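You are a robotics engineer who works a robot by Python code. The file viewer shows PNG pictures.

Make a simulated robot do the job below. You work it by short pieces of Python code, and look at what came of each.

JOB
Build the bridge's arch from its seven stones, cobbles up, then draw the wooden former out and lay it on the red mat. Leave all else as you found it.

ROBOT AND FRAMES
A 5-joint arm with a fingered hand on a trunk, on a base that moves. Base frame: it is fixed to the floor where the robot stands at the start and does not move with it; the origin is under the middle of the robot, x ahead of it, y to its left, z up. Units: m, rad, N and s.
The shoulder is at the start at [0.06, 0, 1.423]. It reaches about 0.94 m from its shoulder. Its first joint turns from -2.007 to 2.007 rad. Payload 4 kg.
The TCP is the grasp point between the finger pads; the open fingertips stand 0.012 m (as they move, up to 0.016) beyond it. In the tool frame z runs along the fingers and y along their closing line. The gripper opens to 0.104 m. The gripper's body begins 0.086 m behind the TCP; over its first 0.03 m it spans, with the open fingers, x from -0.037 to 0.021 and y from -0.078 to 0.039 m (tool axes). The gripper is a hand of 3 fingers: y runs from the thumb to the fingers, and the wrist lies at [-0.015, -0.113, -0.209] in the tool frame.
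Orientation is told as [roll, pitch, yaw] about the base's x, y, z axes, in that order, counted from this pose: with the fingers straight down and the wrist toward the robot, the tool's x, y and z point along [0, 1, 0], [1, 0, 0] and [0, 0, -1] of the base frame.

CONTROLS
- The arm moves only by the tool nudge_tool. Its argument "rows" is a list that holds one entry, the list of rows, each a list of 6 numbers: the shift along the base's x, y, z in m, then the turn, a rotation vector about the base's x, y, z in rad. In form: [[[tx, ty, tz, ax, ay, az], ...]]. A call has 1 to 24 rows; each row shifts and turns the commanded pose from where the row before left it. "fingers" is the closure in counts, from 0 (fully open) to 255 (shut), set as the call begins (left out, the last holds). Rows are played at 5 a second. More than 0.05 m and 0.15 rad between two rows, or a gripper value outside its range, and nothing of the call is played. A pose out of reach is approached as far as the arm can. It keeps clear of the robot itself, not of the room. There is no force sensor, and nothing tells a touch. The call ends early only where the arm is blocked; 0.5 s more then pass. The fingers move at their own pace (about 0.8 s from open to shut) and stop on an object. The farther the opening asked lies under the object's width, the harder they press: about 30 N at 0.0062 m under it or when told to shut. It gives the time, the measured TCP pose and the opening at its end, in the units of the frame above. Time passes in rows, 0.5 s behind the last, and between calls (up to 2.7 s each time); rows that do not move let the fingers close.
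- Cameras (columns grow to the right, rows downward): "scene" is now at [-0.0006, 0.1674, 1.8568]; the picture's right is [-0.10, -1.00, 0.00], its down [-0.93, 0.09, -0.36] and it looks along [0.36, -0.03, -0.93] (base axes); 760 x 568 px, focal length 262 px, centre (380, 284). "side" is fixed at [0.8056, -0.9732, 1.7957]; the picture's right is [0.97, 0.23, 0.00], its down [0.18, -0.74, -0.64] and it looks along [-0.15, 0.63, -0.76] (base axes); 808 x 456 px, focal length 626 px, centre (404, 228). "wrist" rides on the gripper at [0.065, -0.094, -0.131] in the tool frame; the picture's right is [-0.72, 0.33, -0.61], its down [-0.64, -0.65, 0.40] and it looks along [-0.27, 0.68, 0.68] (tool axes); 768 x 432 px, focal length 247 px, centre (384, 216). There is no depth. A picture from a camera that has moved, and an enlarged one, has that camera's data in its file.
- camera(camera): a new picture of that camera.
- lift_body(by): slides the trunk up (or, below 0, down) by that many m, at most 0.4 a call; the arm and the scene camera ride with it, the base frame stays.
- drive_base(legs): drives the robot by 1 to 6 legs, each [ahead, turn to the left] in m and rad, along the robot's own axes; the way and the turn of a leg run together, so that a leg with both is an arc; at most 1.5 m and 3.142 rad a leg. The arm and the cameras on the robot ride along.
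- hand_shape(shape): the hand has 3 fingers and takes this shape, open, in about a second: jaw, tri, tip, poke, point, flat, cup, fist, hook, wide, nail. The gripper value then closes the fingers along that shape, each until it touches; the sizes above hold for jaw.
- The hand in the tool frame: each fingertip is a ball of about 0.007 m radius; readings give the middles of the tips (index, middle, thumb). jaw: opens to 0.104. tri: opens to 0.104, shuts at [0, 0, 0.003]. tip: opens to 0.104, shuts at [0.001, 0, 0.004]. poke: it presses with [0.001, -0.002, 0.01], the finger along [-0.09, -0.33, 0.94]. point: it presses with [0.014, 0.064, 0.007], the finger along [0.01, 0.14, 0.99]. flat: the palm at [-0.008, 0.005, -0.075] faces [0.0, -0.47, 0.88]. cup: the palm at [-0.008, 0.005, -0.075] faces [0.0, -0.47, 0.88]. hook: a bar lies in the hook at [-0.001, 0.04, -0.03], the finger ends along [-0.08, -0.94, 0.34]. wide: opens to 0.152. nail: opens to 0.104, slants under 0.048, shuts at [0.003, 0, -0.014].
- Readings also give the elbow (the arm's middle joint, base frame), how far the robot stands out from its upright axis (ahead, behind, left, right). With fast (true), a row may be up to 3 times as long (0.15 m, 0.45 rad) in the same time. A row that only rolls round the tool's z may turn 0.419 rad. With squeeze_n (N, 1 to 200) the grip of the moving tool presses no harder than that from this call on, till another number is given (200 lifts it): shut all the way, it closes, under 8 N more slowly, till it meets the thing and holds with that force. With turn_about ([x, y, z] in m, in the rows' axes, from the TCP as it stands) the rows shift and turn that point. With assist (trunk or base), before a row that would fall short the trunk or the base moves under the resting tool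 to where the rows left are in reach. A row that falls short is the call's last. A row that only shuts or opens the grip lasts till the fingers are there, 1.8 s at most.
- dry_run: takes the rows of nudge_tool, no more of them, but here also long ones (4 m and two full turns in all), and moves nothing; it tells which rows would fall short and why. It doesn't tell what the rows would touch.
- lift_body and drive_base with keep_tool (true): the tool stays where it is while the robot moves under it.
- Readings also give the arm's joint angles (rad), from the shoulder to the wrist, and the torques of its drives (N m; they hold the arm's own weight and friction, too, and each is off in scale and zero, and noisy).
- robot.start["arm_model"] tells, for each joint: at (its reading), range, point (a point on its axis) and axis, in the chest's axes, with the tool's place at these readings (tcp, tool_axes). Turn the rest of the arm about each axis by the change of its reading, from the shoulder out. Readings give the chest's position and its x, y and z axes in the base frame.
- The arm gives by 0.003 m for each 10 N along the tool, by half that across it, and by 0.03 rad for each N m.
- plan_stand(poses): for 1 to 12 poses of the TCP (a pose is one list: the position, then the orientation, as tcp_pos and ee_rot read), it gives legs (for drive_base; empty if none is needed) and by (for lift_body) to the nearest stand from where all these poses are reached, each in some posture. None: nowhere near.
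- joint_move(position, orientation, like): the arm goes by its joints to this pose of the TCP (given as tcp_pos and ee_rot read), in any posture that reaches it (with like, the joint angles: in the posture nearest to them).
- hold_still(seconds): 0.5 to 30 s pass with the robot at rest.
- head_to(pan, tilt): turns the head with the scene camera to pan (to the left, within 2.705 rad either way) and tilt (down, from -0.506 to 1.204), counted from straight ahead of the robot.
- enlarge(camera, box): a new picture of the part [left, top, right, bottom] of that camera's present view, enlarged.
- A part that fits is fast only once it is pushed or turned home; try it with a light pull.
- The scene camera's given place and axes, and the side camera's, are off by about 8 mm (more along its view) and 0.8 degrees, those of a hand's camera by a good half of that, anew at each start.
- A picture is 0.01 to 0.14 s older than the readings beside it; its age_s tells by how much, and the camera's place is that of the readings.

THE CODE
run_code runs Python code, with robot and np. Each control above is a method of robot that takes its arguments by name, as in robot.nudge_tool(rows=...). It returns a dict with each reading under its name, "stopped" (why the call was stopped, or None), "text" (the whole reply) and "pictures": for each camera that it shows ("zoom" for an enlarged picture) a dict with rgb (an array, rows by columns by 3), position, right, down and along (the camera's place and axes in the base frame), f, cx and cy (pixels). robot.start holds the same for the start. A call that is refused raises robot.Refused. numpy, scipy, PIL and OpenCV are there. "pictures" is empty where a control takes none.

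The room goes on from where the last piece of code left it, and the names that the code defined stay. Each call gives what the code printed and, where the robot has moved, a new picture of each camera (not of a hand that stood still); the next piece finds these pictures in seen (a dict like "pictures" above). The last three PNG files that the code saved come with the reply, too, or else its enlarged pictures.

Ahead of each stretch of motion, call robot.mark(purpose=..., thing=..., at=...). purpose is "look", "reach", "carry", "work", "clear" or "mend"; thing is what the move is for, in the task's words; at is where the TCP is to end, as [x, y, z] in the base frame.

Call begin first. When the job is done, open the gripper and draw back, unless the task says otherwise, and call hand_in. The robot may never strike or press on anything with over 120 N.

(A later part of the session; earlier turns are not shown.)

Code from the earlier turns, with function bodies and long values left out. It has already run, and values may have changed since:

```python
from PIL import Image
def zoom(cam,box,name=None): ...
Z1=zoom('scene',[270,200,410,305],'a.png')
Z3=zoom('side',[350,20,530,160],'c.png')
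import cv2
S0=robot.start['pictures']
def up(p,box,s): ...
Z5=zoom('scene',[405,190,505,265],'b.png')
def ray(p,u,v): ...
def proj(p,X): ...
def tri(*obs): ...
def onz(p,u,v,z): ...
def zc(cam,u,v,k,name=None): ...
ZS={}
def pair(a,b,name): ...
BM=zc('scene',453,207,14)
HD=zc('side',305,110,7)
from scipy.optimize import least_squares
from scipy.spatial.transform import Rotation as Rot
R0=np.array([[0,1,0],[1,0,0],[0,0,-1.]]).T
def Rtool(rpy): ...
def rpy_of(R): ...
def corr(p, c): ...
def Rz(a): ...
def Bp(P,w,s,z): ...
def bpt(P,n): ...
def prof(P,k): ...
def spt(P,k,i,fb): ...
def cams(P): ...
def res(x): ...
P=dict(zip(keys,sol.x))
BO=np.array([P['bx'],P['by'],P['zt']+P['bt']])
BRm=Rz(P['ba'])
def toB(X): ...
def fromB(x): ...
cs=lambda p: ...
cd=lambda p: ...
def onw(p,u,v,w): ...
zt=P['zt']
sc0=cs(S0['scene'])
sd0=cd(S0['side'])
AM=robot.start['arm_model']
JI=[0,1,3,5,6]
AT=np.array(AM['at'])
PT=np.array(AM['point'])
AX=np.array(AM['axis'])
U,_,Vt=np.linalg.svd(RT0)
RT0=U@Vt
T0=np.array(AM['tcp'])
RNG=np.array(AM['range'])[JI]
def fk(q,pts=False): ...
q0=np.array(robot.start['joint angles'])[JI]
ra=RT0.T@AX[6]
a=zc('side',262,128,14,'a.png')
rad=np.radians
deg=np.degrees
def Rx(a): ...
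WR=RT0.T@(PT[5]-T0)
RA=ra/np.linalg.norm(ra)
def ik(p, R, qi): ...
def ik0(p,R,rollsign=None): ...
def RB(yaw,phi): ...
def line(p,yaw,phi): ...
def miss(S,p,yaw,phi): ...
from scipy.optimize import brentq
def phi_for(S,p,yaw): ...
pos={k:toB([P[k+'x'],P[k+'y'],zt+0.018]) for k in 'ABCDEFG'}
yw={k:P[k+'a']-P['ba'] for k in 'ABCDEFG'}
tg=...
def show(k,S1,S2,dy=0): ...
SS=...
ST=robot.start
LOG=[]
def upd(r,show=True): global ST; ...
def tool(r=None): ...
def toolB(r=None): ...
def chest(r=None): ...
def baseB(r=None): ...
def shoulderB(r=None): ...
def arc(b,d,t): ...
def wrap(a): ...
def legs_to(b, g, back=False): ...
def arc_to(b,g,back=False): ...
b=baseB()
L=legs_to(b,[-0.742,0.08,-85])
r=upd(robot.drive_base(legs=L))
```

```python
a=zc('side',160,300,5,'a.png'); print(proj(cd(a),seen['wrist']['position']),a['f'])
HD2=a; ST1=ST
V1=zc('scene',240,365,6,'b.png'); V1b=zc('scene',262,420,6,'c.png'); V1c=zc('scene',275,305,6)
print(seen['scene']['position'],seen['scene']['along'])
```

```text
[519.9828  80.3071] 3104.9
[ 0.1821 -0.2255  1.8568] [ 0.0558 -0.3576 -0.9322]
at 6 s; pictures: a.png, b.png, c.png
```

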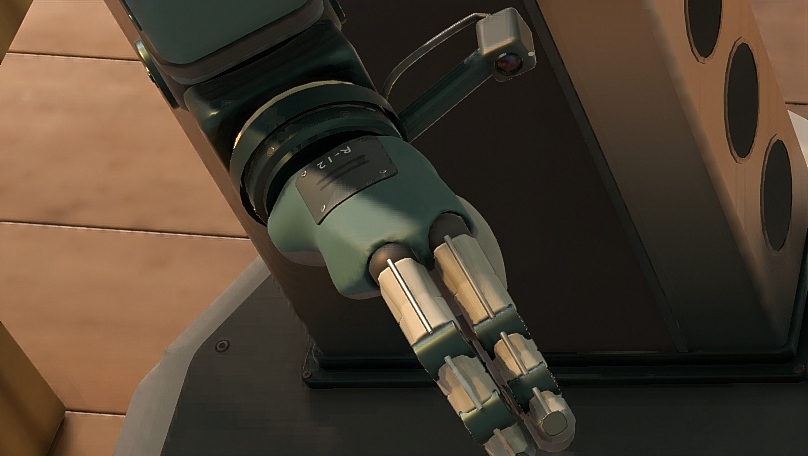

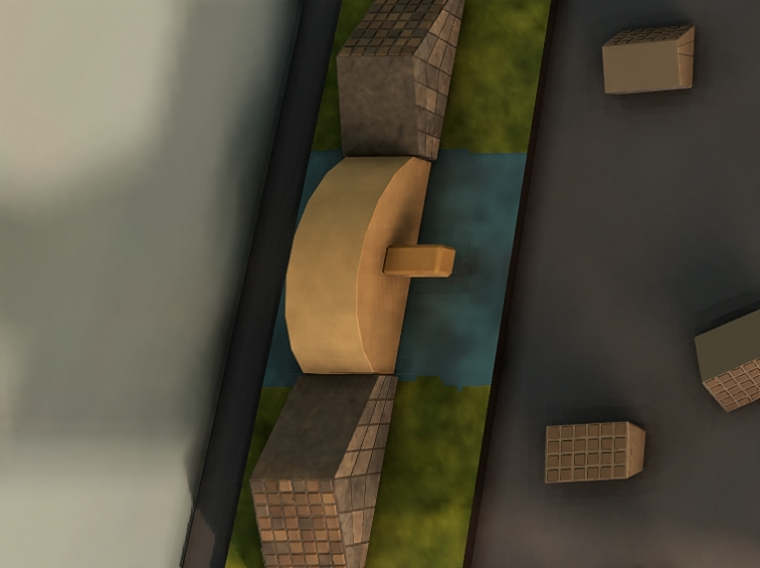

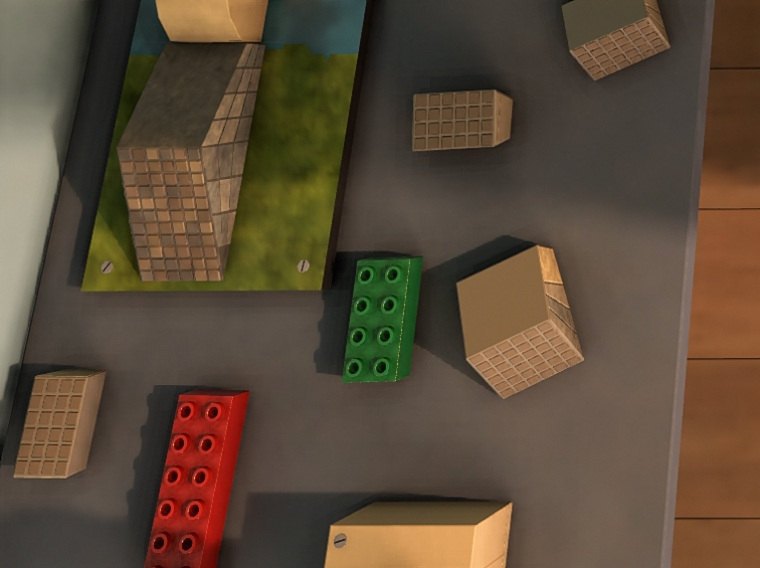

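```python
def qnow(): return np.array(ST['joint angles'])[JI]
def B2C(p,R,r=None):
    c,M=chest(r); return M.T@(fromB(p)-c),M.T@BRm@R
def C2B(p,R,r=None):
    c,M=chest(r); return toB(c+M@p),BRm.T@M@R
def qB(p,R,r=None):
    q,ep,er=ik0(*B2C(p,R,r)); return q,ep,er
# points of the hand in the tool frame, with radii
HP=np.array([[0.006,0.04,0.005,0.008],[-0.011,0.04,0.005,0.008],[0,-0.04,0.004,0.008],[0.01,0.058,-0.03,0.012],[-0.016,0.058,-0.03,0.012],[0,-0.048,-0.03,0.012],[0,0.02,-0.09,0.028],[0,-0.04,-0.10,0.035],[-0.015,-0.07,-0.15,0.042],[-0.015,-0.113,-0.209,0.05],[0.068,-0.102,-0.139,0.018]])
BOX={'table':([-0.297,-0.423,-0.10],[0.094,1.42,-0.012]),'wall':([0.094,-3,-1],[1,3,2]),'block':([-0.208,0.312,-0.012],[-0.127,0.407,0.043]),'applic':([-0.197,0.33,0],[-0.141,0.386,0.165]),
'card':([-0.12,0.83,0],[0.094,1.35,0.28]),'bridge':([-0.026,-0.15,0],[0.026,0.15,0.065]),'green':([-0.137,0.186,-0.012],[-0.105,0.252,0.012]),'red':([-0.046,0.256,-0.012],[-0.013,0.353,0.012]),'board':([-0.085,-0.204,-0.012],[0.06,0.204,0]),'tray':([-0.115,0.43,-0.012],[-0.017,0.546,0.025])}
def clear(p,R,extra=None,held=False):
    X=p+HP[:,:3]@R.T; rr=HP[:,3]
    if held: X=np.r_[X,[p]]; rr=np.r_[rr,0.035]
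    if extra is not None: X=np.r_[X,extra]; rr=np.r_[rr,np.full(len(extra),0.055)]
    o={}
    for n,(lo,hi) in BOX.items(): o[n]=float((np.linalg.norm(np.maximum(0,np.maximum(np.array(lo)-X,X-np.array(hi))),axis=1)-rr).min())
    return o
def minclear(poses,held=False,lim=0.06):
    o={}
    for p,R in poses:
        for n,v in clear(p,R,held=held).items(): o[n]=min(o.get(n,9),v)
    return {n:round(v,3) for n,v in o.items() if v<lim}
def retime(poses,vp=0.04,vr=0.12,nmin=2,end_slow=1.0):
    # poses: dense list in the bridge frame -> rows with smooth start and end
    d=np.array([max(np.linalg.norm(b[0]-a[0])/vp,np.linalg.norm(Rot.from_matrix(b[1]@a[1].T).as_rotvec())/vr) for a,b in zip(poses,poses[1:])])
    s=np.r_[0,np.cumsum(d)]; n=nmin
    while True:
        k=np.arange(n)+0.5; v=np.minimum(1,np.minimum((k+0.2)/2.0,(n-k+0.1)/(2.5*end_slow)))
        if v.sum()>=s[-1]: break
        n+=1
    t=np.r_[0,np.cumsum(v)]/v.sum()*s[-1]; out=[]
    for x in t:
        i=min(max(np.searchsorted(s,x)-1,0),len(d)-1); f=0 if d[i]==0 else (x-s[i])/d[i]; a,b=poses[i],poses[i+1]
        out.append((a[0]+(b[0]-a[0])*f,Rot.from_rotvec(Rot.from_matrix(b[1]@a[1].T).as_rotvec()*f).as_matrix()@a[1]))
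    return out
def rows_of(poses): return [[*map(float,BRm@(b[0]-a[0])),*map(float,BRm@Rot.from_matrix(b[1]@a[1].T).as_rotvec())] for a,b in zip(poses,poses[1:])]
def anchor(poses):
    # start exactly at the measured pose, blending the model's offset out
    p,R=toolB(); dp=p-poses[0][0]; dr=Rot.from_matrix(R@poses[0][1].T).as_rotvec(); n=len(poses)-1
    return [(a+dp*(1-i/n),Rot.from_rotvec(dr*(1-i/n)).as_matrix()@b) for i,(a,b) in enumerate(poses)]
def jpath(qs,n=60):
    # Bezier curve in joint space from the present joints
    Q=[qnow()]+list(qs); out=[]
    for t in np.linspace(0,1,n):
        W=np.array(Q)
        while len(W)>1: W=W[:-1]*(1-t)+W[1:]*t
        out.append(C2B(*fk(W[0])))
    return anchor(out)
def cpath(ps,R1,n=40,w=lambda t:t):
    # Bezier curve of the TCP through control points ps; orientation blended and kept reachable
    p0,Ra=toolB(); dr=Rot.from_matrix(R1@Ra.T).as_rotvec(); q=qnow(); out=[]; Q=[]
    for t in np.linspace(0,1,n):
        W=np.array([p0]+list(ps),float)
        while len(W)>1: W=W[:-1]*(1-t)+W[1:]*t
        q,ep,er=ik(*B2C(W[0],Rot.from_rotvec(dr*w(t)).as_matrix()@Ra),q); Q.append(q)
        assert ep<0.002,('reach',t,ep)
        out.append((W[0],C2B(*fk(q))[1]))
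    Q=np.array(Q); 
    if (Q<RNG[:,0]).any() or (Q>RNG[:,1]).any(): print('JOINT LIMIT',Q.min(0),Q.max(0))
    cpath.er=er; cpath.q=q
    return anchor(out)
def go(poses,dry=False,pad=0,**kw):
    rows=rows_of(poses)+[[0.]*6]*pad
    if dry: print(len(rows),'rows;',robot.dry_run(rows=[rows[:24]])['text'].split('fingertips')[0]); return
    while rows:
        r=upd(robot.nudge_tool(rows=[rows[:24]],**kw)); rows=rows[24:]
        if r['stopped']: print(r['text']); break
    return r
print('model vs reading',C2B(*fk(qnow()))[0]-toolB()[0])
def stone_pt(k,a,z,P_=None):
    P_=P_ or P; return toB(np.array([P_[k+'x'],P_[k+'y'],zt])+Rz(P_[k+'a'])@[0,a,z])
gD=stone_pt('D',-0.004,0.020); fD=phi_for(shoulderB(),gD,yw['D']); print(gD,deg(fD))
q1,ep,er=qB(gD+[0,0,0.07+0.18],RB(yw['D'],fD)); print(q1,ep,er)
qv=(qnow()+q1)/2; qv[0]=qnow()[0]-0.25
path=jpath([qv,q1]); print(minclear(path,lim=0.15)); W_=retime(path,0.048,0.14)
print(np.array([p for p,R in W_])); go(W_,dry=True)
```

```text
model vs reading [ 0.0014  0.0003 -0.0001]
[-0.2043  0.2187  0.0081] -3.3478357952088276
[-1.8159  0.9175  1.8567 -0.2806 -0.0976] 3.312089482573635e-07 0.00029489036916901173
{'table': -0.008, 'applic': 0.118, 'bridge': 0.083, 'board': 0.08}
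[[-0.528  -0.1829 -0.0607]
 [-0.5145 -0.1927 -0.0618]
 [-0.48   -0.2142 -0.0624]
 [-0.4366 -0.234  -0.0589]
 [-0.3912 -0.2461 -0.0507]
 [-0.3453 -0.2491 -0.038 ]
 [-0.301  -0.2424 -0.0214]
 [-0.2603 -0.2266 -0.002 ]
 [-0.2247 -0.203   0.0192]
 [-0.1948 -0.1731  0.0415]
 [-0.1709 -0.1385  0.0644]
 [-0.1533 -0.1005  0.0873]
 [-0.1415 -0.0602  0.1102]
 [-0.1356 -0.0186  0.1329]
 [-0.1352  0.0237  0.1552]
 [-0.1401  0.0659  0.1772]
 [-0.1499  0.1075  0.1987]
 [-0.1647  0.1478  0.2198]
 [-0.1839  0.1864  0.2404]
 [-0.1985  0.21    0.2533]
 [-0.2043  0.2187  0.2581]]
20 rows; every row is in reach
at 6 s; pictures: scene, wrist, side
```

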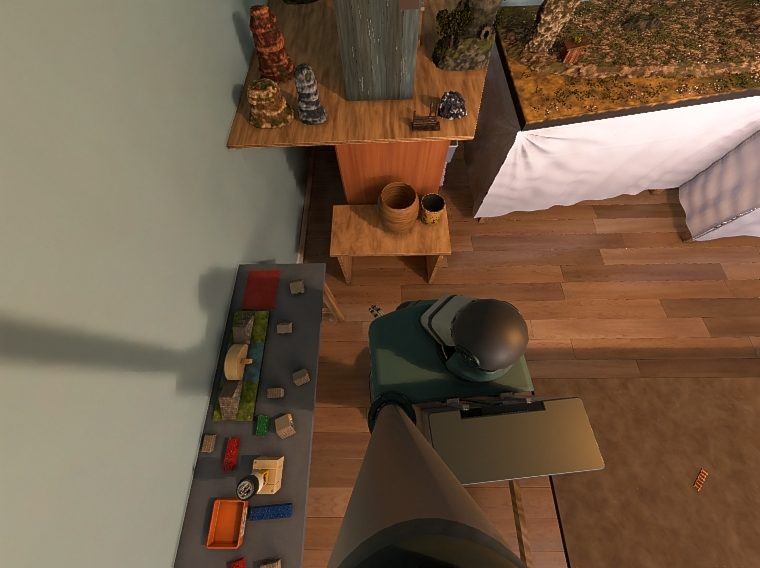

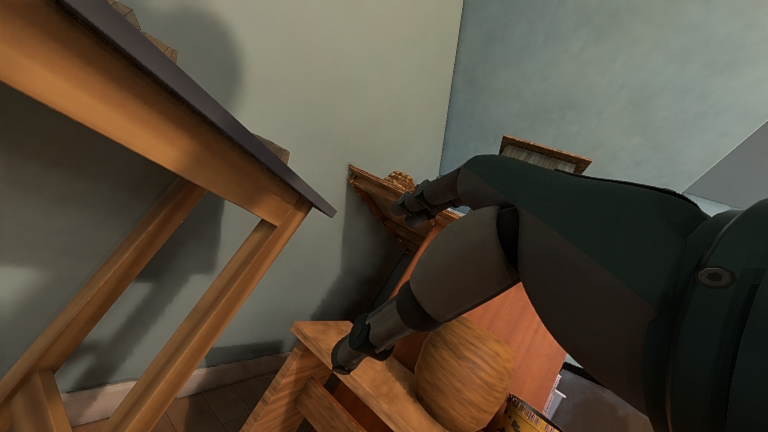

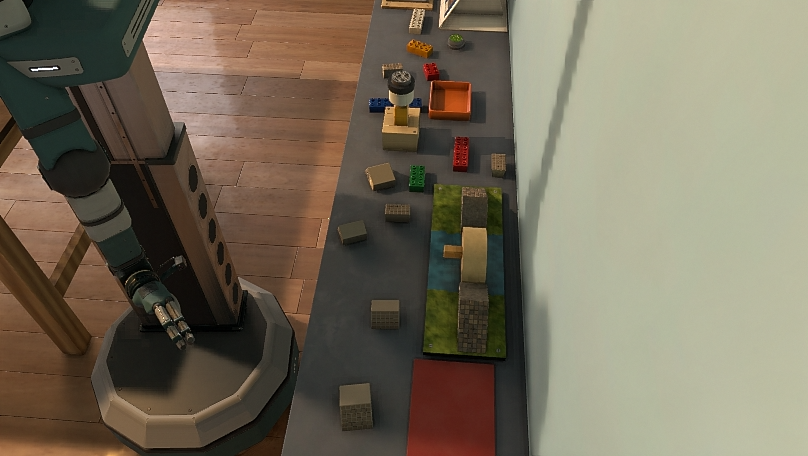

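```python
path=cpath([[-0.45,-0.2,0.17],[-0.33,0.0,0.27],gD+[0,0,0.25]],RB(yw['D'],fD),n=60)
print(minclear(path,lim=0.15),cpath.q,cpath.er); W_=retime(path,0.046,0.13); print(len(W_))
d=robot.dry_run(rows=[rows_of(W_)])['text']; print(d)
if d.startswith('every') and min(minclear(path,lim=9).values())>0.05:
    r=go(W_,fingers=75); print(r['text'])
```

```text
JOINT LIMIT [-1.8159  0.8684  0.9217 -2.1563 -0.1551] [-0.642   2.5892  2.4192 -0.2806  0.0925]
{'applic': 0.118} [-1.8159  0.9175  1.8567 -0.2806 -0.0976] 0.00029489036911800403
18
would fall short: row 1, 2, 3, 4, 5, 6, 7, 8, 9, 10, 11, 12, 13, 14, 15, 16, 17 (row 1: joint 4 at its end (1 is at the shoulder); short by 0.016 m and 0.017 rad; another posture of the arm reaches the last pose; with assist the robot looks for a place from which the rows are in reach)
fingertips at the last pose, as now bent (base frame): [[0.574, -0.008, 1.069], [0.584, -0.022, 1.069], [0.479, -0.076, 1.07]]
at 6 s; pictures: scene, wrist, side
```

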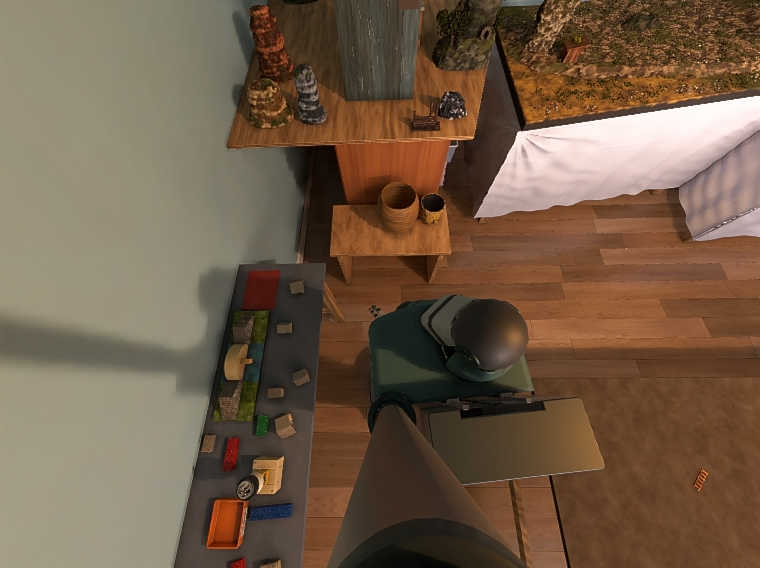

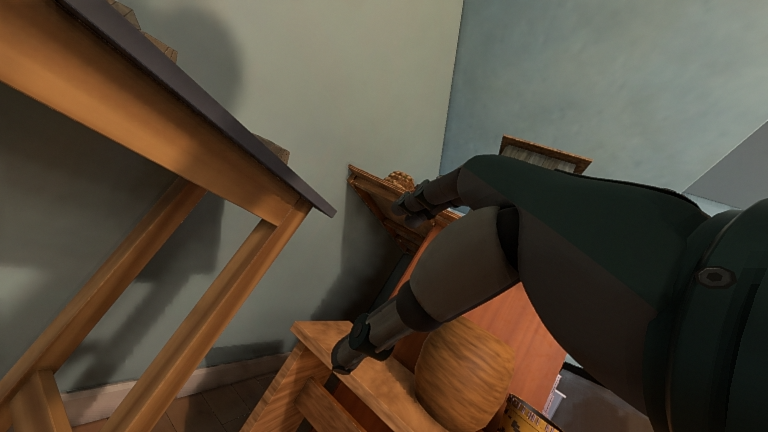

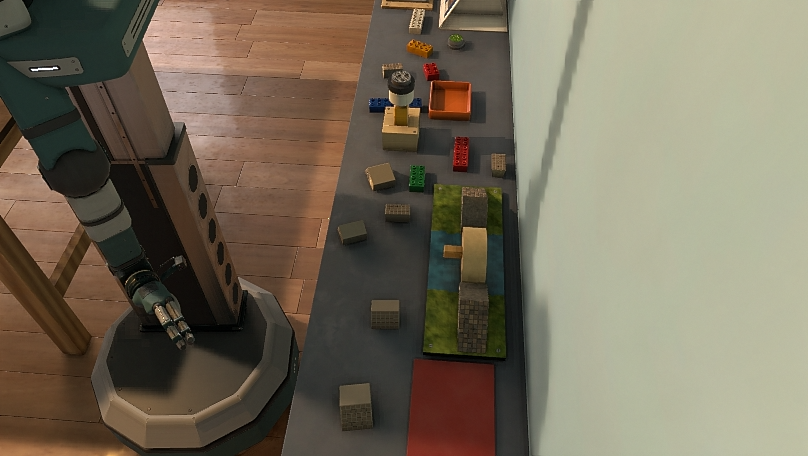

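```python
best=None
for a in (0,-0.2,-0.4):
  for q2 in (1.5,1.8,2.1):
    for q4 in (1.9,2.2,2.5):
      for q6 in (-1.95,-1.7):
        qv=np.array([qnow()[0]+a,q2,q4,q6,0.0]); path=jpath([qv,q1],30); c=min(minclear(path,lim=9).values())
        Ln=sum(np.linalg.norm(b[0]-a_[0]) for a_,b in zip(path,path[1:]))
        if c>0.07 and (best is None or Ln<best[0]): best=(Ln,c,qv)
print(best); path=jpath([best[2],q1]); W_=retime(path,0.046,0.13); print(np.array([p for p,R in W_]))
d=robot.dry_run(rows=[rows_of(W_)])['text']; print(d)
if d.startswith('every'):
    r=go(W_,fingers=75); print(r['text'])
```

```text
(np.float64(0.6260540724399), 0.072, array([-0.846,  1.8  ,  2.5  , -1.95 ,  0.   ]))
[[-0.528  -0.1829 -0.0607]
 [-0.5272 -0.1794 -0.0609]
 [-0.5231 -0.1714 -0.0579]
 [-0.5141 -0.1626 -0.0487]
 [-0.5004 -0.1536 -0.0351]
 [-0.4824 -0.1433 -0.0187]
 [-0.4601 -0.1306 -0.0008]
 [-0.434  -0.1143  0.0179]
 [-0.4043 -0.0936  0.0373]
 [-0.3729 -0.0687  0.057 ]
 [-0.3432 -0.0415  0.0762]
 [-0.3156 -0.0123  0.0956]
 [-0.2905  0.0186  0.1158]
 [-0.2682  0.0509  0.1371]
 [-0.2489  0.0843  0.1595]
 [-0.2327  0.1185  0.1832]
 [-0.2198  0.1532  0.2081]
 [-0.2102  0.1881  0.2342]
 [-0.2057  0.2104  0.2516]
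 [-0.2043  0.2187  0.2581]]
every row is in reach
fingertips at the last pose, as now bent (base frame): [[0.574, -0.008, 1.069], [0.585, -0.022, 1.069], [0.479, -0.076, 1.07]]
t 10.4 stopped None | tcpB [-0.2049  0.2194  0.259 ] rpyB [-3.5   0.11 23.87] open 0.0729 q [-1.815  0.918  1.854 -0.279 -0.101] baseB [ -0.7415   0.0797 -84.7169] chest z 1.4234
clock: 10.4
tcp_pos: [0.5281, -0.0439, 1.0731]
ee_rot: [-0.061, 0.002, 0.576]
opening: 0.0729
shape: jaw
fingertips: [[0.0061, 0.0438, 0.004], [-0.011, 0.0429, 0.0042], [-0.0003, -0.0454, 0.0033]]
joint angles: [-1.815, 0.918, 0.0, 1.854, 0.0, -0.279, -0.101]
joint torques: [-0.85, -18.99, -0.37, -4.74, 0.12, -0.88, 0.0]
elbow: [0.2895, -0.184, 1.6023]
joints allow a turn about the tool's z of: [0.0, 0.0]
trunk travel left (down, up): [-0.936, 0.054]
robot x, y, heading: [0.0225, -0.2651, -1.318]
stands out: [0.286, 0.286, 0.622, 0.326]
chest position: [0.0204, -0.267, 1.4234]
chest axes: [[0.2489, -0.9685, 0.0001], [0.9685, 0.2489, -0.0003], [0.0002, 0.0001, 1.0]]
head pan, tilt: [-0.096, 1.201]
at 10 s; pictures: scene, wrist, side
```

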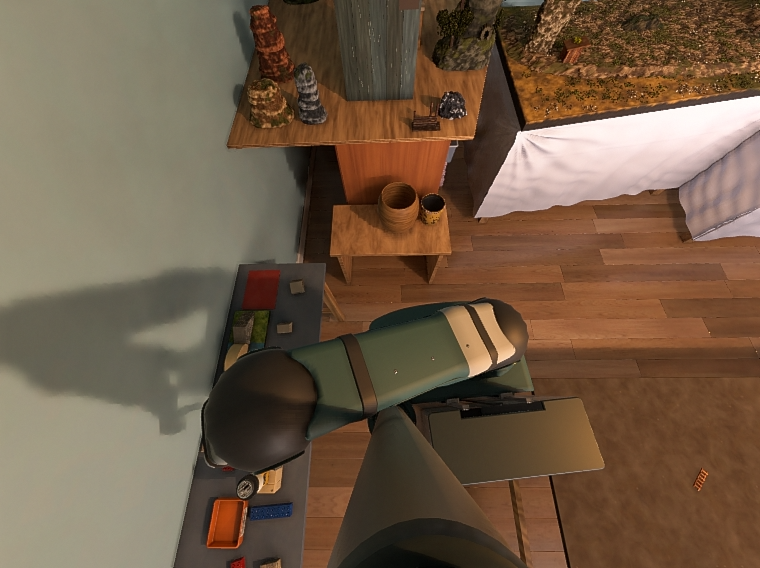

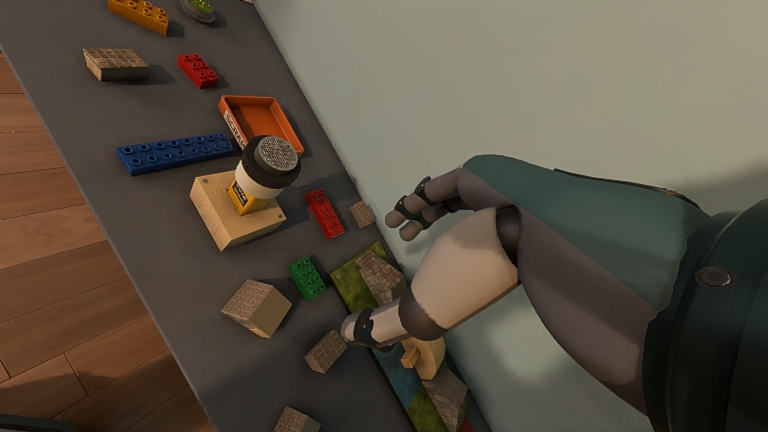

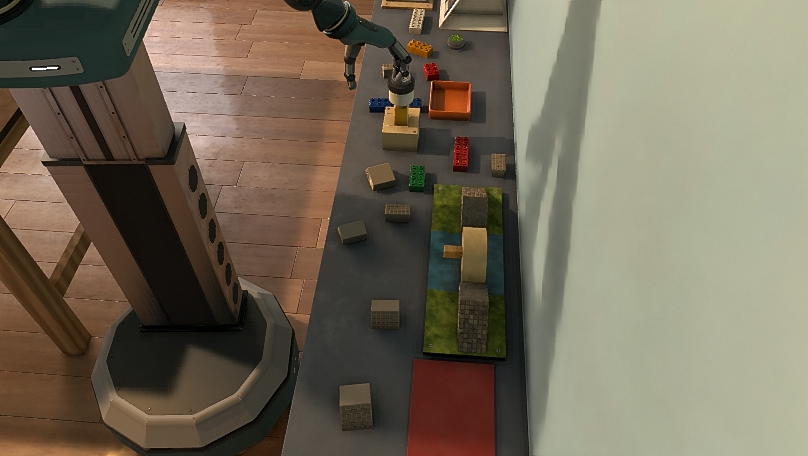

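```python
SZ={'scene':(760,568),'side':(808,456),'wrist':(768,432)}
def mosaic(cam,box=None,k=3):
    W,H=SZ[cam]; box=box or [0,0,W,H]; l,t,r_,b=[int(x) for x in box]; l=max(l,0);t=max(t,0);r_=min(r_,W);b=min(b,H)
    f0=S0[cam]['f']; tw,th=int(W/k),int(H/k); out=np.zeros(((b-t)*k,(r_-l)*k,3),np.float32); wt=np.zeros(out.shape[:2],np.float32)
    cx,cy=(W/2-l)*k,(H/2-t)*k
    nx=int(np.ceil((r_-l-4)/(tw-4))); ny=int(np.ceil((b-t-4)/(th-4)))
    for i in range(nx):
        for j in range(ny):
            x=min(l+i*(tw-4),W-tw); y=min(t+j*(th-4),H-th); p=zoom(cam,[x,y,x+tw,y+th]); s=f0*k/p['f']
            A=np.array([[s,0,cx-0.5-s*(p['cx']-0.5)],[0,s,cy-0.5-s*(p['cy']-0.5)]])
            m=np.zeros(p['rgb'].shape[:2],np.float32); m[:]=0.01; m[3:-3,3:-3]=1
            mm=cv2.warpAffine(m,A,out.shape[1::-1]); out+=cv2.warpAffine(p['rgb'].astype(np.float32),A,out.shape[1::-1],borderMode=cv2.BORDER_REPLICATE)*mm[...,None]; wt+=mm
    q=dict(p); q.update(rgb=(out/np.maximum(wt,1e-6)[...,None]).astype(np.uint8),f=f0*k,cx=cx,cy=cy,cam=cam,st={k_:v for k_,v in ST.items() if k_!='pictures'})
    return q
WV=[mosaic('wrist',k=3)]; HD3=zc('side',375,55,6)
Image.fromarray(WV[0]['rgb']).save('w0.png')
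robot.mark(purpose='reach',thing='left springer stone',at=fromB(gD).round(3).tolist())
r=upd(robot.lift_body(by=-0.18))
WV.append(mosaic('wrist',k=3)); Image.fromarray(WV[1]['rgb'][200:1296,300:1700]).save('a.png')
HD4=zc('side',380,140,5,'b.png'); ST4=ST
```

```text
t 13.2 stopped None | tcpB [-0.2042  0.2206  0.077 ] rpyB [-3.5   0.06 23.87] open 0.0729 q [-1.815  0.918  1.855 -0.279 -0.099] baseB [ -0.7423   0.0796 -84.7169] chest z 1.2439
at 13 s; pictures: scene, wrist, side, a.png, b.png
```

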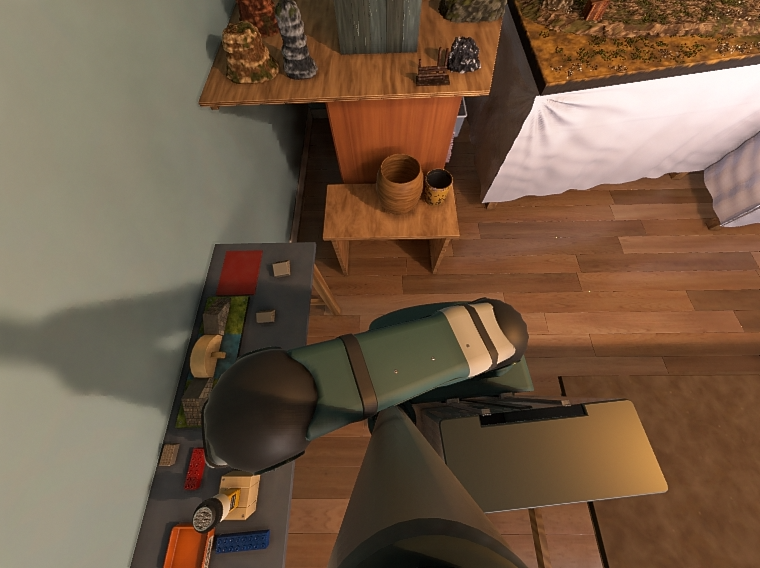

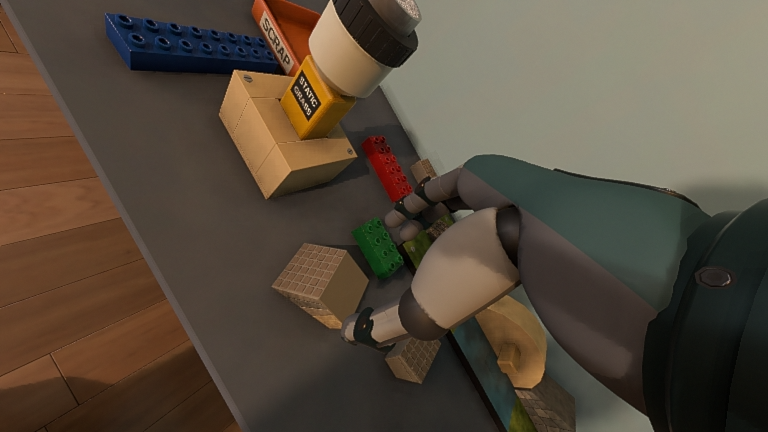

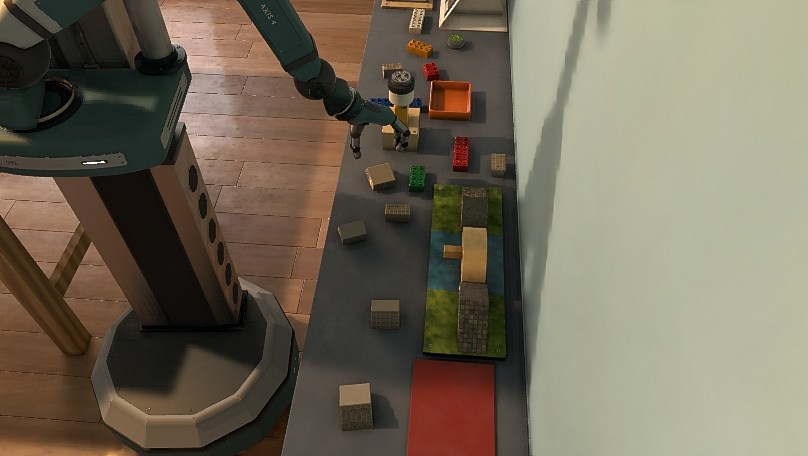

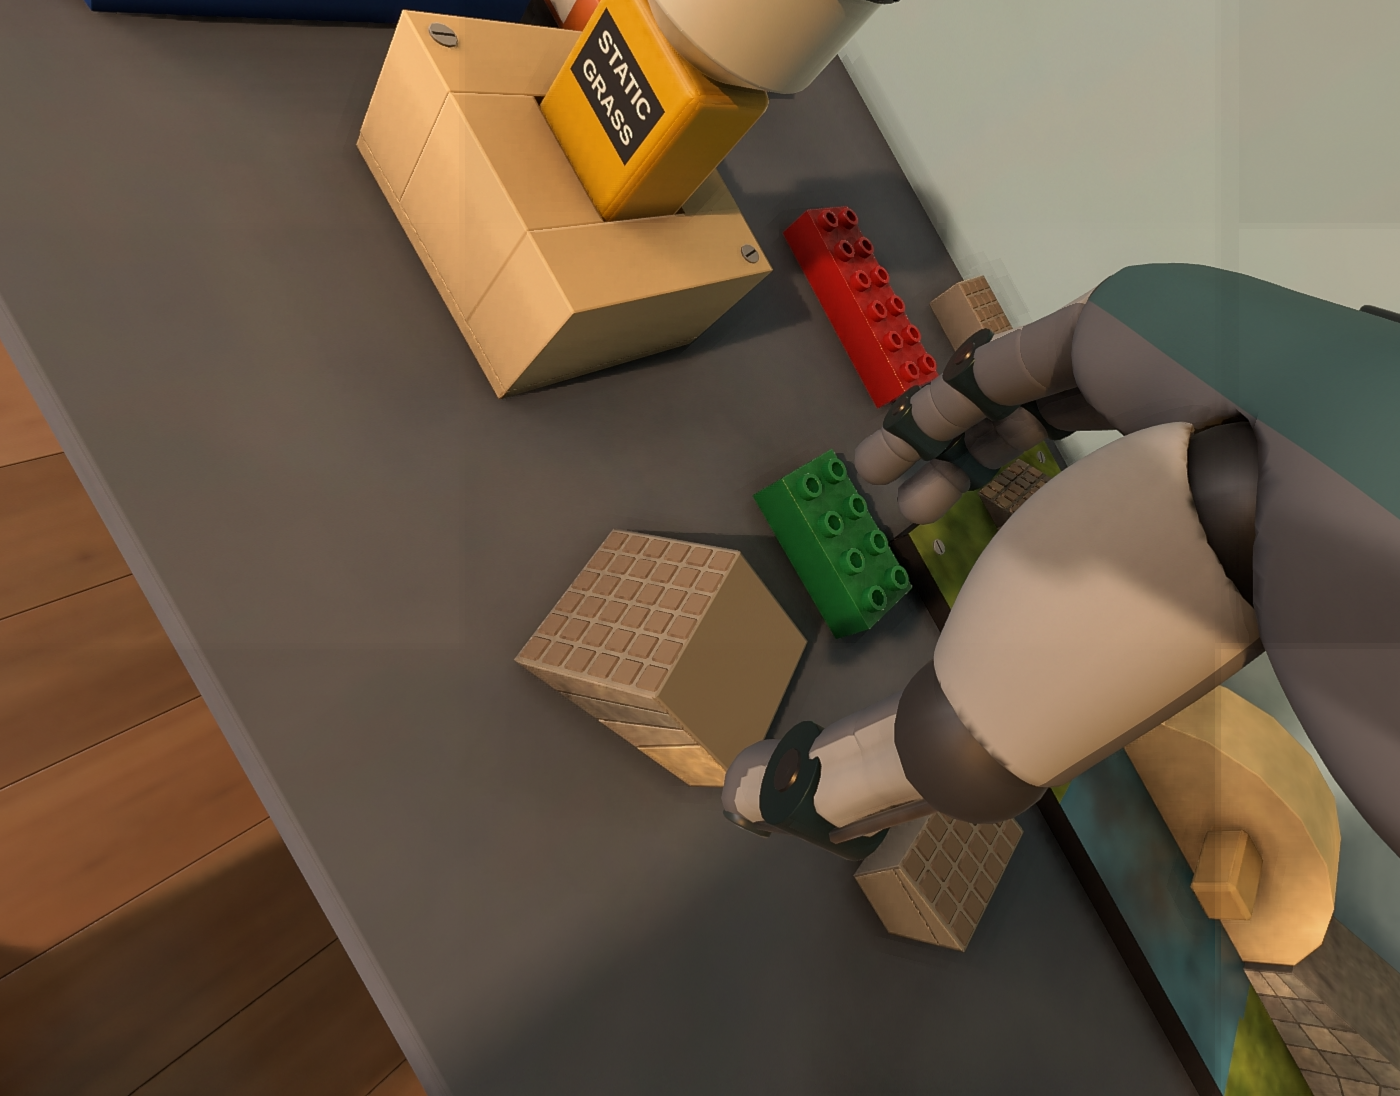

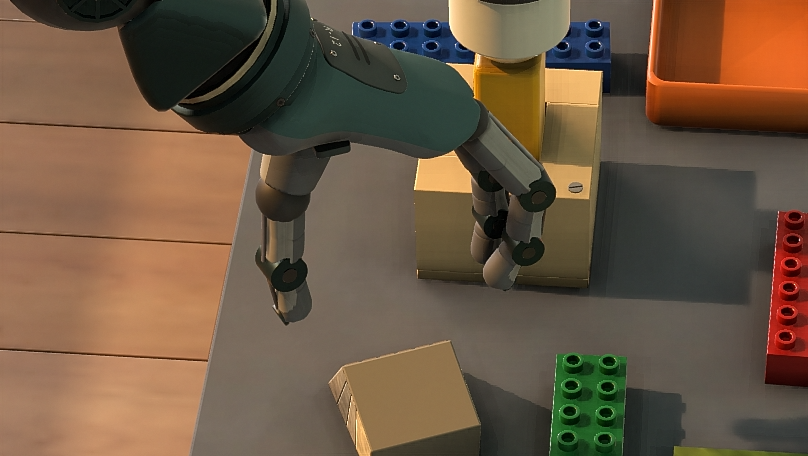

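```python
def draw_pts(p,pts,box=None,name='a.png',s=1):
    im=p['rgb'].copy()
    for X in pts:
        u,v=proj(p,X); cv2.circle(im,(int(round(u-.5)),int(round(v-.5))),3,(0,255,255),1)
    if box: im=im[box[1]:box[3],box[0]:box[2]]
    Image.fromarray(im).save(name)
allp=[spt(P,k,i,fb) for k in 'ABCDEFG' for i in range(4) for fb in 'fb']+[bpt(P,f'{a}_{b}_{c}') for a in ('sc','pk','bd') for b in 'lr' for c in 'fb']
def tipsW(st): p,R=tool(st); return p+np.array(st['fingertips'])@R.T
draw_pts(WV[0],allp+list(tipsW(WV[0]['st'])),[200,100,1500,1296],'a.png')
print(proj(WV[1],tipsW(WV[1]['st']))-[300,200]); print(proj(cd(HD4),tipsW(ST4)))
```

```text
[[860.2614 452.5981]
 [902.9533 494.308 ]
 [738.7596 778.4154]]
[[493.9776 249.8568]
 [505.048  274.723 ]
 [298.3189 305.0197]]
at 13 s; pictures: a.png
```

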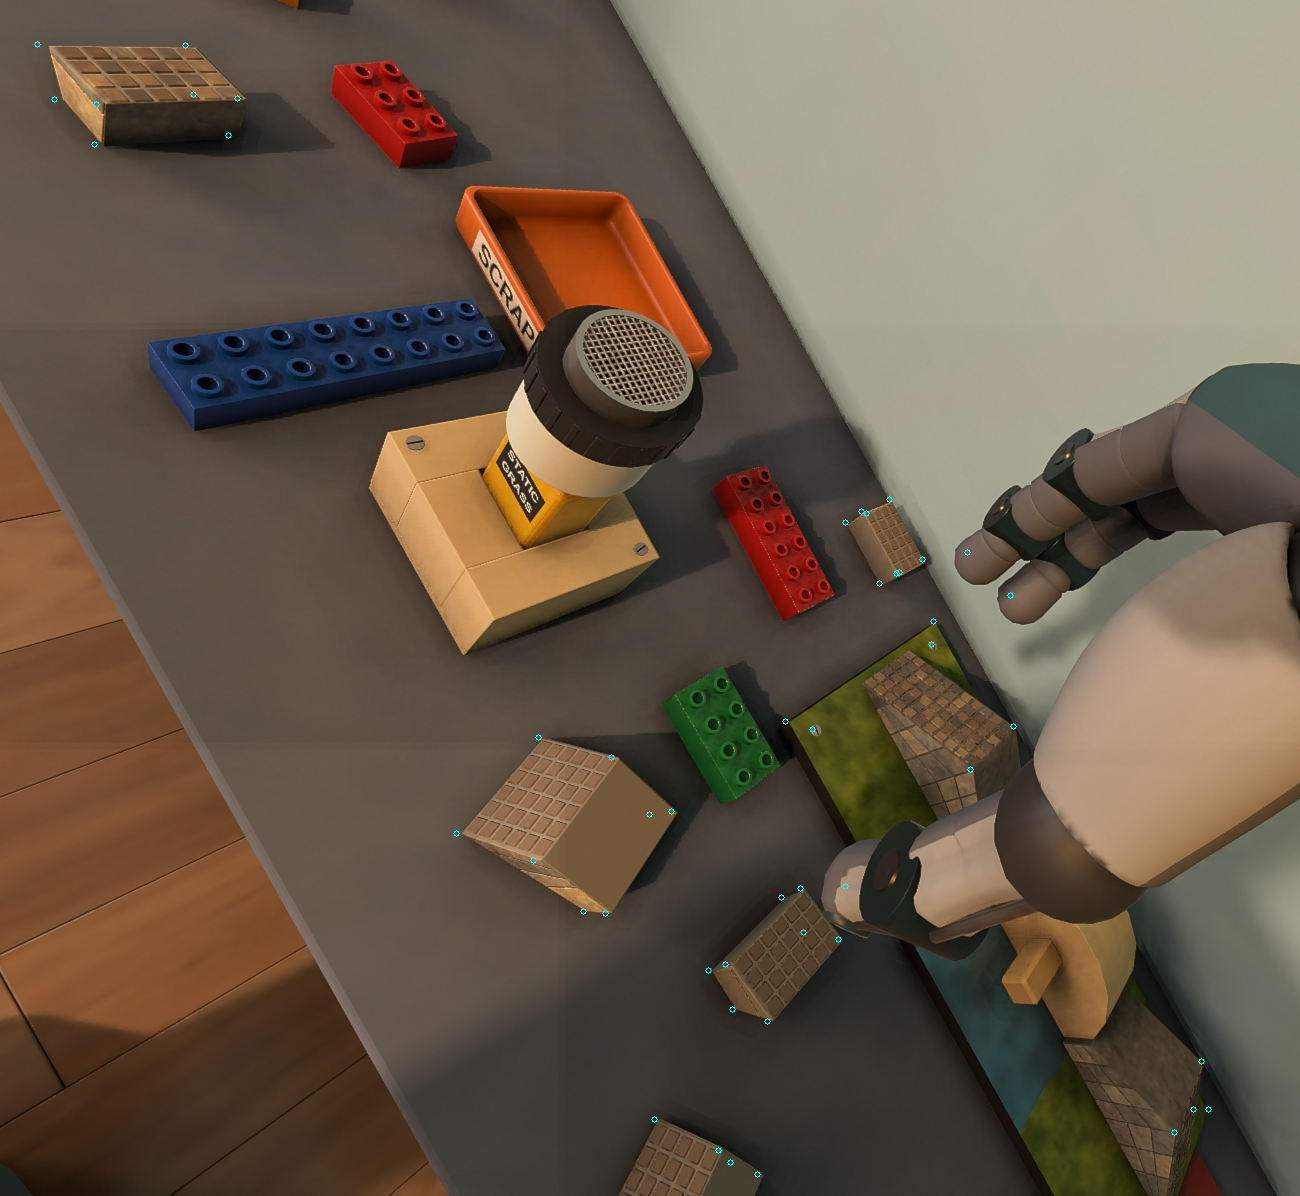

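```python
for v in WV+[S0['wrist']]:
    st=v.get('st',robot.start); p,R=tool(st)
    print(v['position'],v['along'],'| in tool',R.T@(v['position']-p),R.T@v['right'],R.T@v['along'])
for l in LOG: print(l['chest position'],l['robot x, y, heading'],l['tcp_pos'],l['trunk travel left (down, up)'])
print(seen['scene']['position'],V1['position'])
```

```text
[ 0.4121 -0.0348  1.1978] [ 0.7408  0.113  -0.6622] | in tool [ 0.0631 -0.0926 -0.1286] [-0.7194  0.3263 -0.6131] [-0.2679  0.6841  0.6784]
[ 0.4112 -0.0347  1.0191] [ 0.7417  0.1133 -0.661 ] | in tool [ 0.0626 -0.0943 -0.132 ] [-0.7203  0.3248 -0.6129] [-0.2681  0.6844  0.6779]
[0.1139 0.1424 0.7505] [0.9224 0.3416 0.1803] | in tool [ 0.063  -0.0942 -0.1311] [-0.7212  0.3256 -0.6116] [-0.2676  0.6834  0.6793]
[0.0207, -0.2668, 1.4228] [0.0225, -0.2652, -1.318] [0.2729, -0.4924, 0.7534] [-0.936, 0.054]
[0.0204, -0.267, 1.4234] [0.0225, -0.2651, -1.318] [0.5281, -0.0439, 1.0731] [-0.936, 0.054]
[0.0197, -0.2672, 1.2439] [0.0225, -0.2651, -1.318] [0.5286, -0.0426, 0.8911] [-0.756, 0.234]
[ 0.1818 -0.2241  1.6769] [ 0.1821 -0.2255  1.8568]
at 13 s; pictures: none, as the robot has not moved
```

```python
from scipy.ndimage import map_coordinates,gaussian_filter
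def prism(pr,W):
    pr=np.asarray(pr,float); n=len(pr)
    V=np.r_[np.c_[np.full(n,-W/2),pr],np.c_[np.full(n,W/2),pr]]
    F=[list(range(n)),list(range(n,2*n))]+[[i,(i+1)%n,n+(i+1)%n,n+i] for i in range(n)]
    return V,F
def planes(V,F):
    c=V.mean(0);N=[]
    for f in F:
        X=V[f]; m=X.mean(0); n=np.cross(X-m,np.roll(X,-1,0)-m).sum(0); n/=np.linalg.norm(n)
        if n@(m-c)<0:n=-n
        N.append(np.r_[n,n@m])
    return np.array(N)
def vis_edges(V,F,o):
    N=planes(V,F); fr=(N[:,:3]@o-N[:,3])>0.02*np.linalg.norm(o-V.mean(0)); E=set()
    for f,a in zip(F,fr):
        if a:
            for i in range(len(f)): E.add(tuple(sorted((f[i],f[(i+1)%len(f)]))))
    return sorted(E)
def hidden(X,o,N,m=0.0004):
    d=o-X; den=d@N[:,:3].T; num=(N[:,3]+m)[None]-X@N[:,:3].T
    with np.errstate(divide='ignore',invalid='ignore'): t=num/den
    t0=np.where(den<0,t,-np.inf).max(1); t1=np.where(den>0,t,np.inf).min(1)
    return (np.maximum(t0,0.0025/np.linalg.norm(d,axis=1))<np.minimum(t1,1))
G0=dict(R=0.0747,zc=-0.0114,th=rad(63),d0=0.0647,d1=0.043,d2=0.030,d3=0.024,Ws=0.0497,W=0.0497,s_ft=0.198,bl=0.204,bf=-0.0845,bb=0.0593,bt=0.0119,Rf=0.0745,sf=0.0655,Wf=0.046,fw=0.,fs=0.,fa=0.,fz=0.)
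TYPE={'D':0,'G':0,'E':1,'F':1,'A':2,'C':2,'B':3}; SIDE={'D':1,'E':1,'A':1,'B':1,'C':-1,'F':-1,'G':-1}
def arch_prof(G,k):
    # profile in its place in the arch: inner-low, outer-low, outer-high, inner-high joint ends
    i=TYPE[k]; d=[G['d0'],G['d1'],G['d2'],G['d3'],G['d3']]; a0=G['th']*(1-2*i/7); a1=G['th']*(1-2*(i+1)/7)
    pt=lambda a,r:[SIDE[k]*r*np.sin(a),G['zc']+r*np.cos(a)]
    return np.array([pt(a0,G['R']),pt(a0,G['R']+d[i]),pt(a1,G['R']+d[i+1]),pt(a1,G['R'])])
def stone_local(G,k):
    pr=arch_prof(G,k); c=pr.mean(0); return prism(pr-c,G['Ws']),np.r_[0,c]
def rest_tilt(G,k):
    i=TYPE[k]; return SIDE[k]*(-(np.pi/2-G['th']*(1-2*i/7)) if i<2 else G['th']*(1-(2*i+1)/7))
def table_pose(G,k):
    (V,F),c=stone_local(G,k); R=Rz(G[k+'a'])@Rx(rest_tilt(G,k)); return np.array([G[k+'w'],G[k+'s'],-G['bt']-(V@R.T)[:,2].min()]),R
def statics(G):
    o={}; th=G['th']; ssp,zsp=G['R']*np.sin(th),G['zc']+G['R']*np.cos(th); r2=G['R']+G['d0']
    for n,sg in (('abL',1),('abR',-1)): o[n]=prism([[sg*ssp,0],[sg*G['s_ft'],0],[sg*r2*np.sin(th),G['zc']+r2*np.cos(th)],[sg*ssp,zsp]],G['W'])
    V,F=prism([[-G['bl'],-G['bt']],[G['bl'],-G['bt']],[G['bl'],0],[-G['bl'],0]],G['bb']-G['bf']); o['board']=(V+[(G['bb']+G['bf'])/2,0,0],F)
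    an=th*(1-2*np.arange(8)/7); pr=np.c_[G['Rf']*np.sin(an),G['zc']+G['fz']+G['Rf']*np.cos(an)]
    sl=(pr[1,1]-pr[0,1])/(pr[1,0]-pr[0,0]); z0=pr[0,1]+sl*(G['sf']-pr[0,0]); pr[0]=[G['sf'],z0]; pr[-1]=[-G['sf'],z0]
    V,F=prism(np.r_[[[G['sf'],0]],pr,[[-G['sf'],0]]],G['Wf']); T=lambda V:V@Rz(G['fa']).T+[G['fw'],G['fs'],0]; o['former']=(T(V),F)
    V,F=prism([[-.0095,.016],[.0095,.016],[.0095,.037],[-.0095,.037]],0.034); o['peg']=(T(V+[-G['Wf']/2-0.017,0,0]),F)
    return o
def placed(G,k,pose): (V,F),c=stone_local(G,k); return (V@pose[1].T+pose[0],F)
def smooth(v):
    if 'sm' not in v: v['sm']=np.stack([gaussian_filter(v['rgb'][...,i].astype(np.float32),v.get('sig',1.0)) for i in range(3)])
    return v['sm']
def find_edges(v,cam,objs,use,rng_mm,step=9):
    o=cam['position']; sm=smooth(v); H,W=sm.shape[1:]; out=[]; PL={n:planes(*ob) for n,ob in objs.items()}
    for n in use:
        V,F=objs[n]
        for i,j in vis_edges(V,F,o):
            if min((V[[i,j]]-o)@cam['along'])<0.03: continue
            a,b=proj(cam,V[i]),proj(cam,V[j]); L=np.linalg.norm(b-a); m=min(int(L/step),14)
            if m<2: continue
            t=0.1+0.8*(np.arange(m)+0.5)/m; X=V[i]+t[:,None]*(V[j]-V[i]); U=proj(cam,X); ok=(U[:,0]>8)&(U[:,0]<W-8)&(U[:,1]>8)&(U[:,1]<H-8)
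            for n2,N in PL.items():
                if n2!=n: ok&=~hidden(X,o,N)
            if v.get('mask') is not None: ok&=v['mask'][np.clip(U[:,1].astype(int),0,H-1),np.clip(U[:,0].astype(int),0,W-1)]==0
            if not ok.any(): continue
            tg_=(b-a)/L; nr=np.array([-tg_[1],tg_[0]]); ppm=cam['f']/((X.mean(0)-o)@cam['along'])/1000; rg=max(2.0,rng_mm*ppm); ds=np.arange(-rg-1,rg+1.01,0.5)
            S=U[ok][:,None,None]+ds[None,:,None,None]*nr+np.linspace(-4,4,5)[None,None,:,None]*tg_-0.5
            I=np.stack([map_coordinates(c,[S[...,1],S[...,0]],order=1,mode='nearest').mean(2) for c in sm],-1)
            g=np.linalg.norm(I[:,2:]-I[:,:-2],axis=2); dd=ds[1:-1]; sc_=g*np.exp(-0.5*(dd/rg)**2)
            for tt,u,gg,ss in zip(t[ok],U[ok],g,sc_):
                k=ss.argmax()
                if k==0 or k==len(dd)-1 or gg[k]<2.0: continue
                den=gg[k-1]-2*gg[k]+gg[k+1]; off=np.clip(0.5*(gg[k-1]-gg[k+1])/den,-1,1) if den<0 else 0
                out.append((n,i,j,tt,*(u+nr*(dd[k]+0.5*off)),*nr,ppm,gg[k]))
    return out
def edge_res(E,cam,objs):
    if not E: return np.zeros(0)
    X=np.array([objs[e[0]][0][e[1]]*(1-e[3])+objs[e[0]][0][e[2]]*e[3] for e in E]); A=np.array([e[4:] for e in E])
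    return ((proj(cam,X)-A[:,:2])*A[:,2:4]).sum(1)/np.maximum(0.25*A[:,4],0.6)
def overlay(v,cam,objs,name='a.png',box=None,E=None,s=1,names=None):
    im=v['rgb']; box=box or [0,0,im.shape[1],im.shape[0]]; box=[max(0,int(x)) for x in box]; im=im[box[1]:box[3],box[0]:box[2]]
    im=cv2.resize(im,None,fx=s,fy=s,interpolation=cv2.INTER_CUBIC) if s!=1 else im.copy(); o=cam['position']; PL={n:planes(*ob) for n,ob in objs.items()}
    for n,(V,F) in objs.items():
        if names and n not in names: continue
        for i,j in vis_edges(V,F,o):
            if min((V[[i,j]]-o)@cam['along'])<0.03: continue
            m=int(min(200,np.linalg.norm(proj(cam,V[i])-proj(cam,V[j]))*s/7))+2; X=np.linspace(V[i],V[j],m); ok=np.ones(m,bool)
            for n2,N in PL.items():
                if n2!=n: ok&=~hidden(X,o,N)
            for u in (proj(cam,X[ok])-box[:2])*s-0.5: cv2.circle(im,(int(round(u[0])),int(round(u[1]))),1,(0,255,255) if n in TYPE else (255,0,255),-1)
    if name: Image.fromarray(im).save(name)
    return im
def camB(p,O=None,M=None):
    O=BO if O is None else O; M=BRm if M is None else M
    return dict(position=(np.array(p['position'])-O)@M,right=np.array(p['right'])@M,down=np.array(p['down'])@M,along=np.array(p['along'])@M,f=p['f'],cx=p['cx'],cy=p['cy'])
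HE=dict(position=np.array([0.0635,-0.0939,-0.1308]),right=np.array([-0.7203,0.3256,-0.6125]),along=np.array([-0.2679,0.684,0.6785])); HE['down']=np.cross(HE['along'],HE['right'])
def wcam(v,p,R,he):
    h=corr(HE,he); return dict(position=p+R@h['position'],right=R@h['right'],down=R@h['down'],along=R@h['along'],f=v['f'],cx=v['cx'],cy=v['cy'])
HAND73=[(383,222),(396,196),(425,175),(462,164),(475,152),(520,156),(560,168),(620,176),(700,203),(768,196),(768,432),(646,432),(638,407),(588,374),(543,327),(519,289),(447,338),(425,345),(385,355),(343,345),(338,325),(347,312),(365,303),(398,294),(410,278),(426,250),(402,244)]
def setmask(v,poly):
    k=v['f']/S0['wrist']['f']; m=np.zeros(v['rgb'].shape[:2],np.uint8)
    cv2.fillPoly(m,[np.round((np.array(poly)-[384,216])*k+[v['cx'],v['cy']]).astype(np.int32)],1); v['mask']=m
for v in WV: setmask(v,HAND73)
G=dict(G0)
for k in 'ABCDEFG':
    c=stone_pt(k,*prof(P,k).mean(0)); G[k+'w'],G[k+'s'],G[k+'a']=c[0],c[1],yw[k]
def world(G,ks='ABCDEFG'):
    o=statics(G); o.update({k:placed(G,k,table_pose(G,k)) for k in ks}); return o
ims=[overlay(ZS[k],camB(cs(ZS[k])),world(G),None,[200,100,580,460]) for k in 'ABCDEFG']+[np.zeros((360,380,3),np.uint8)]
Image.fromarray(np.vstack([np.hstack(ims[:4]),np.hstack(ims[4:])])).save('a.png')
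Image.fromarray(np.hstack([overlay(BM,camB(cs(BM)),world(G),None),overlay(V1,camB(cs(V1)),world(G),None)])).save('b.png')
```

```text
at 13 s; pictures: a.png, b.png
```

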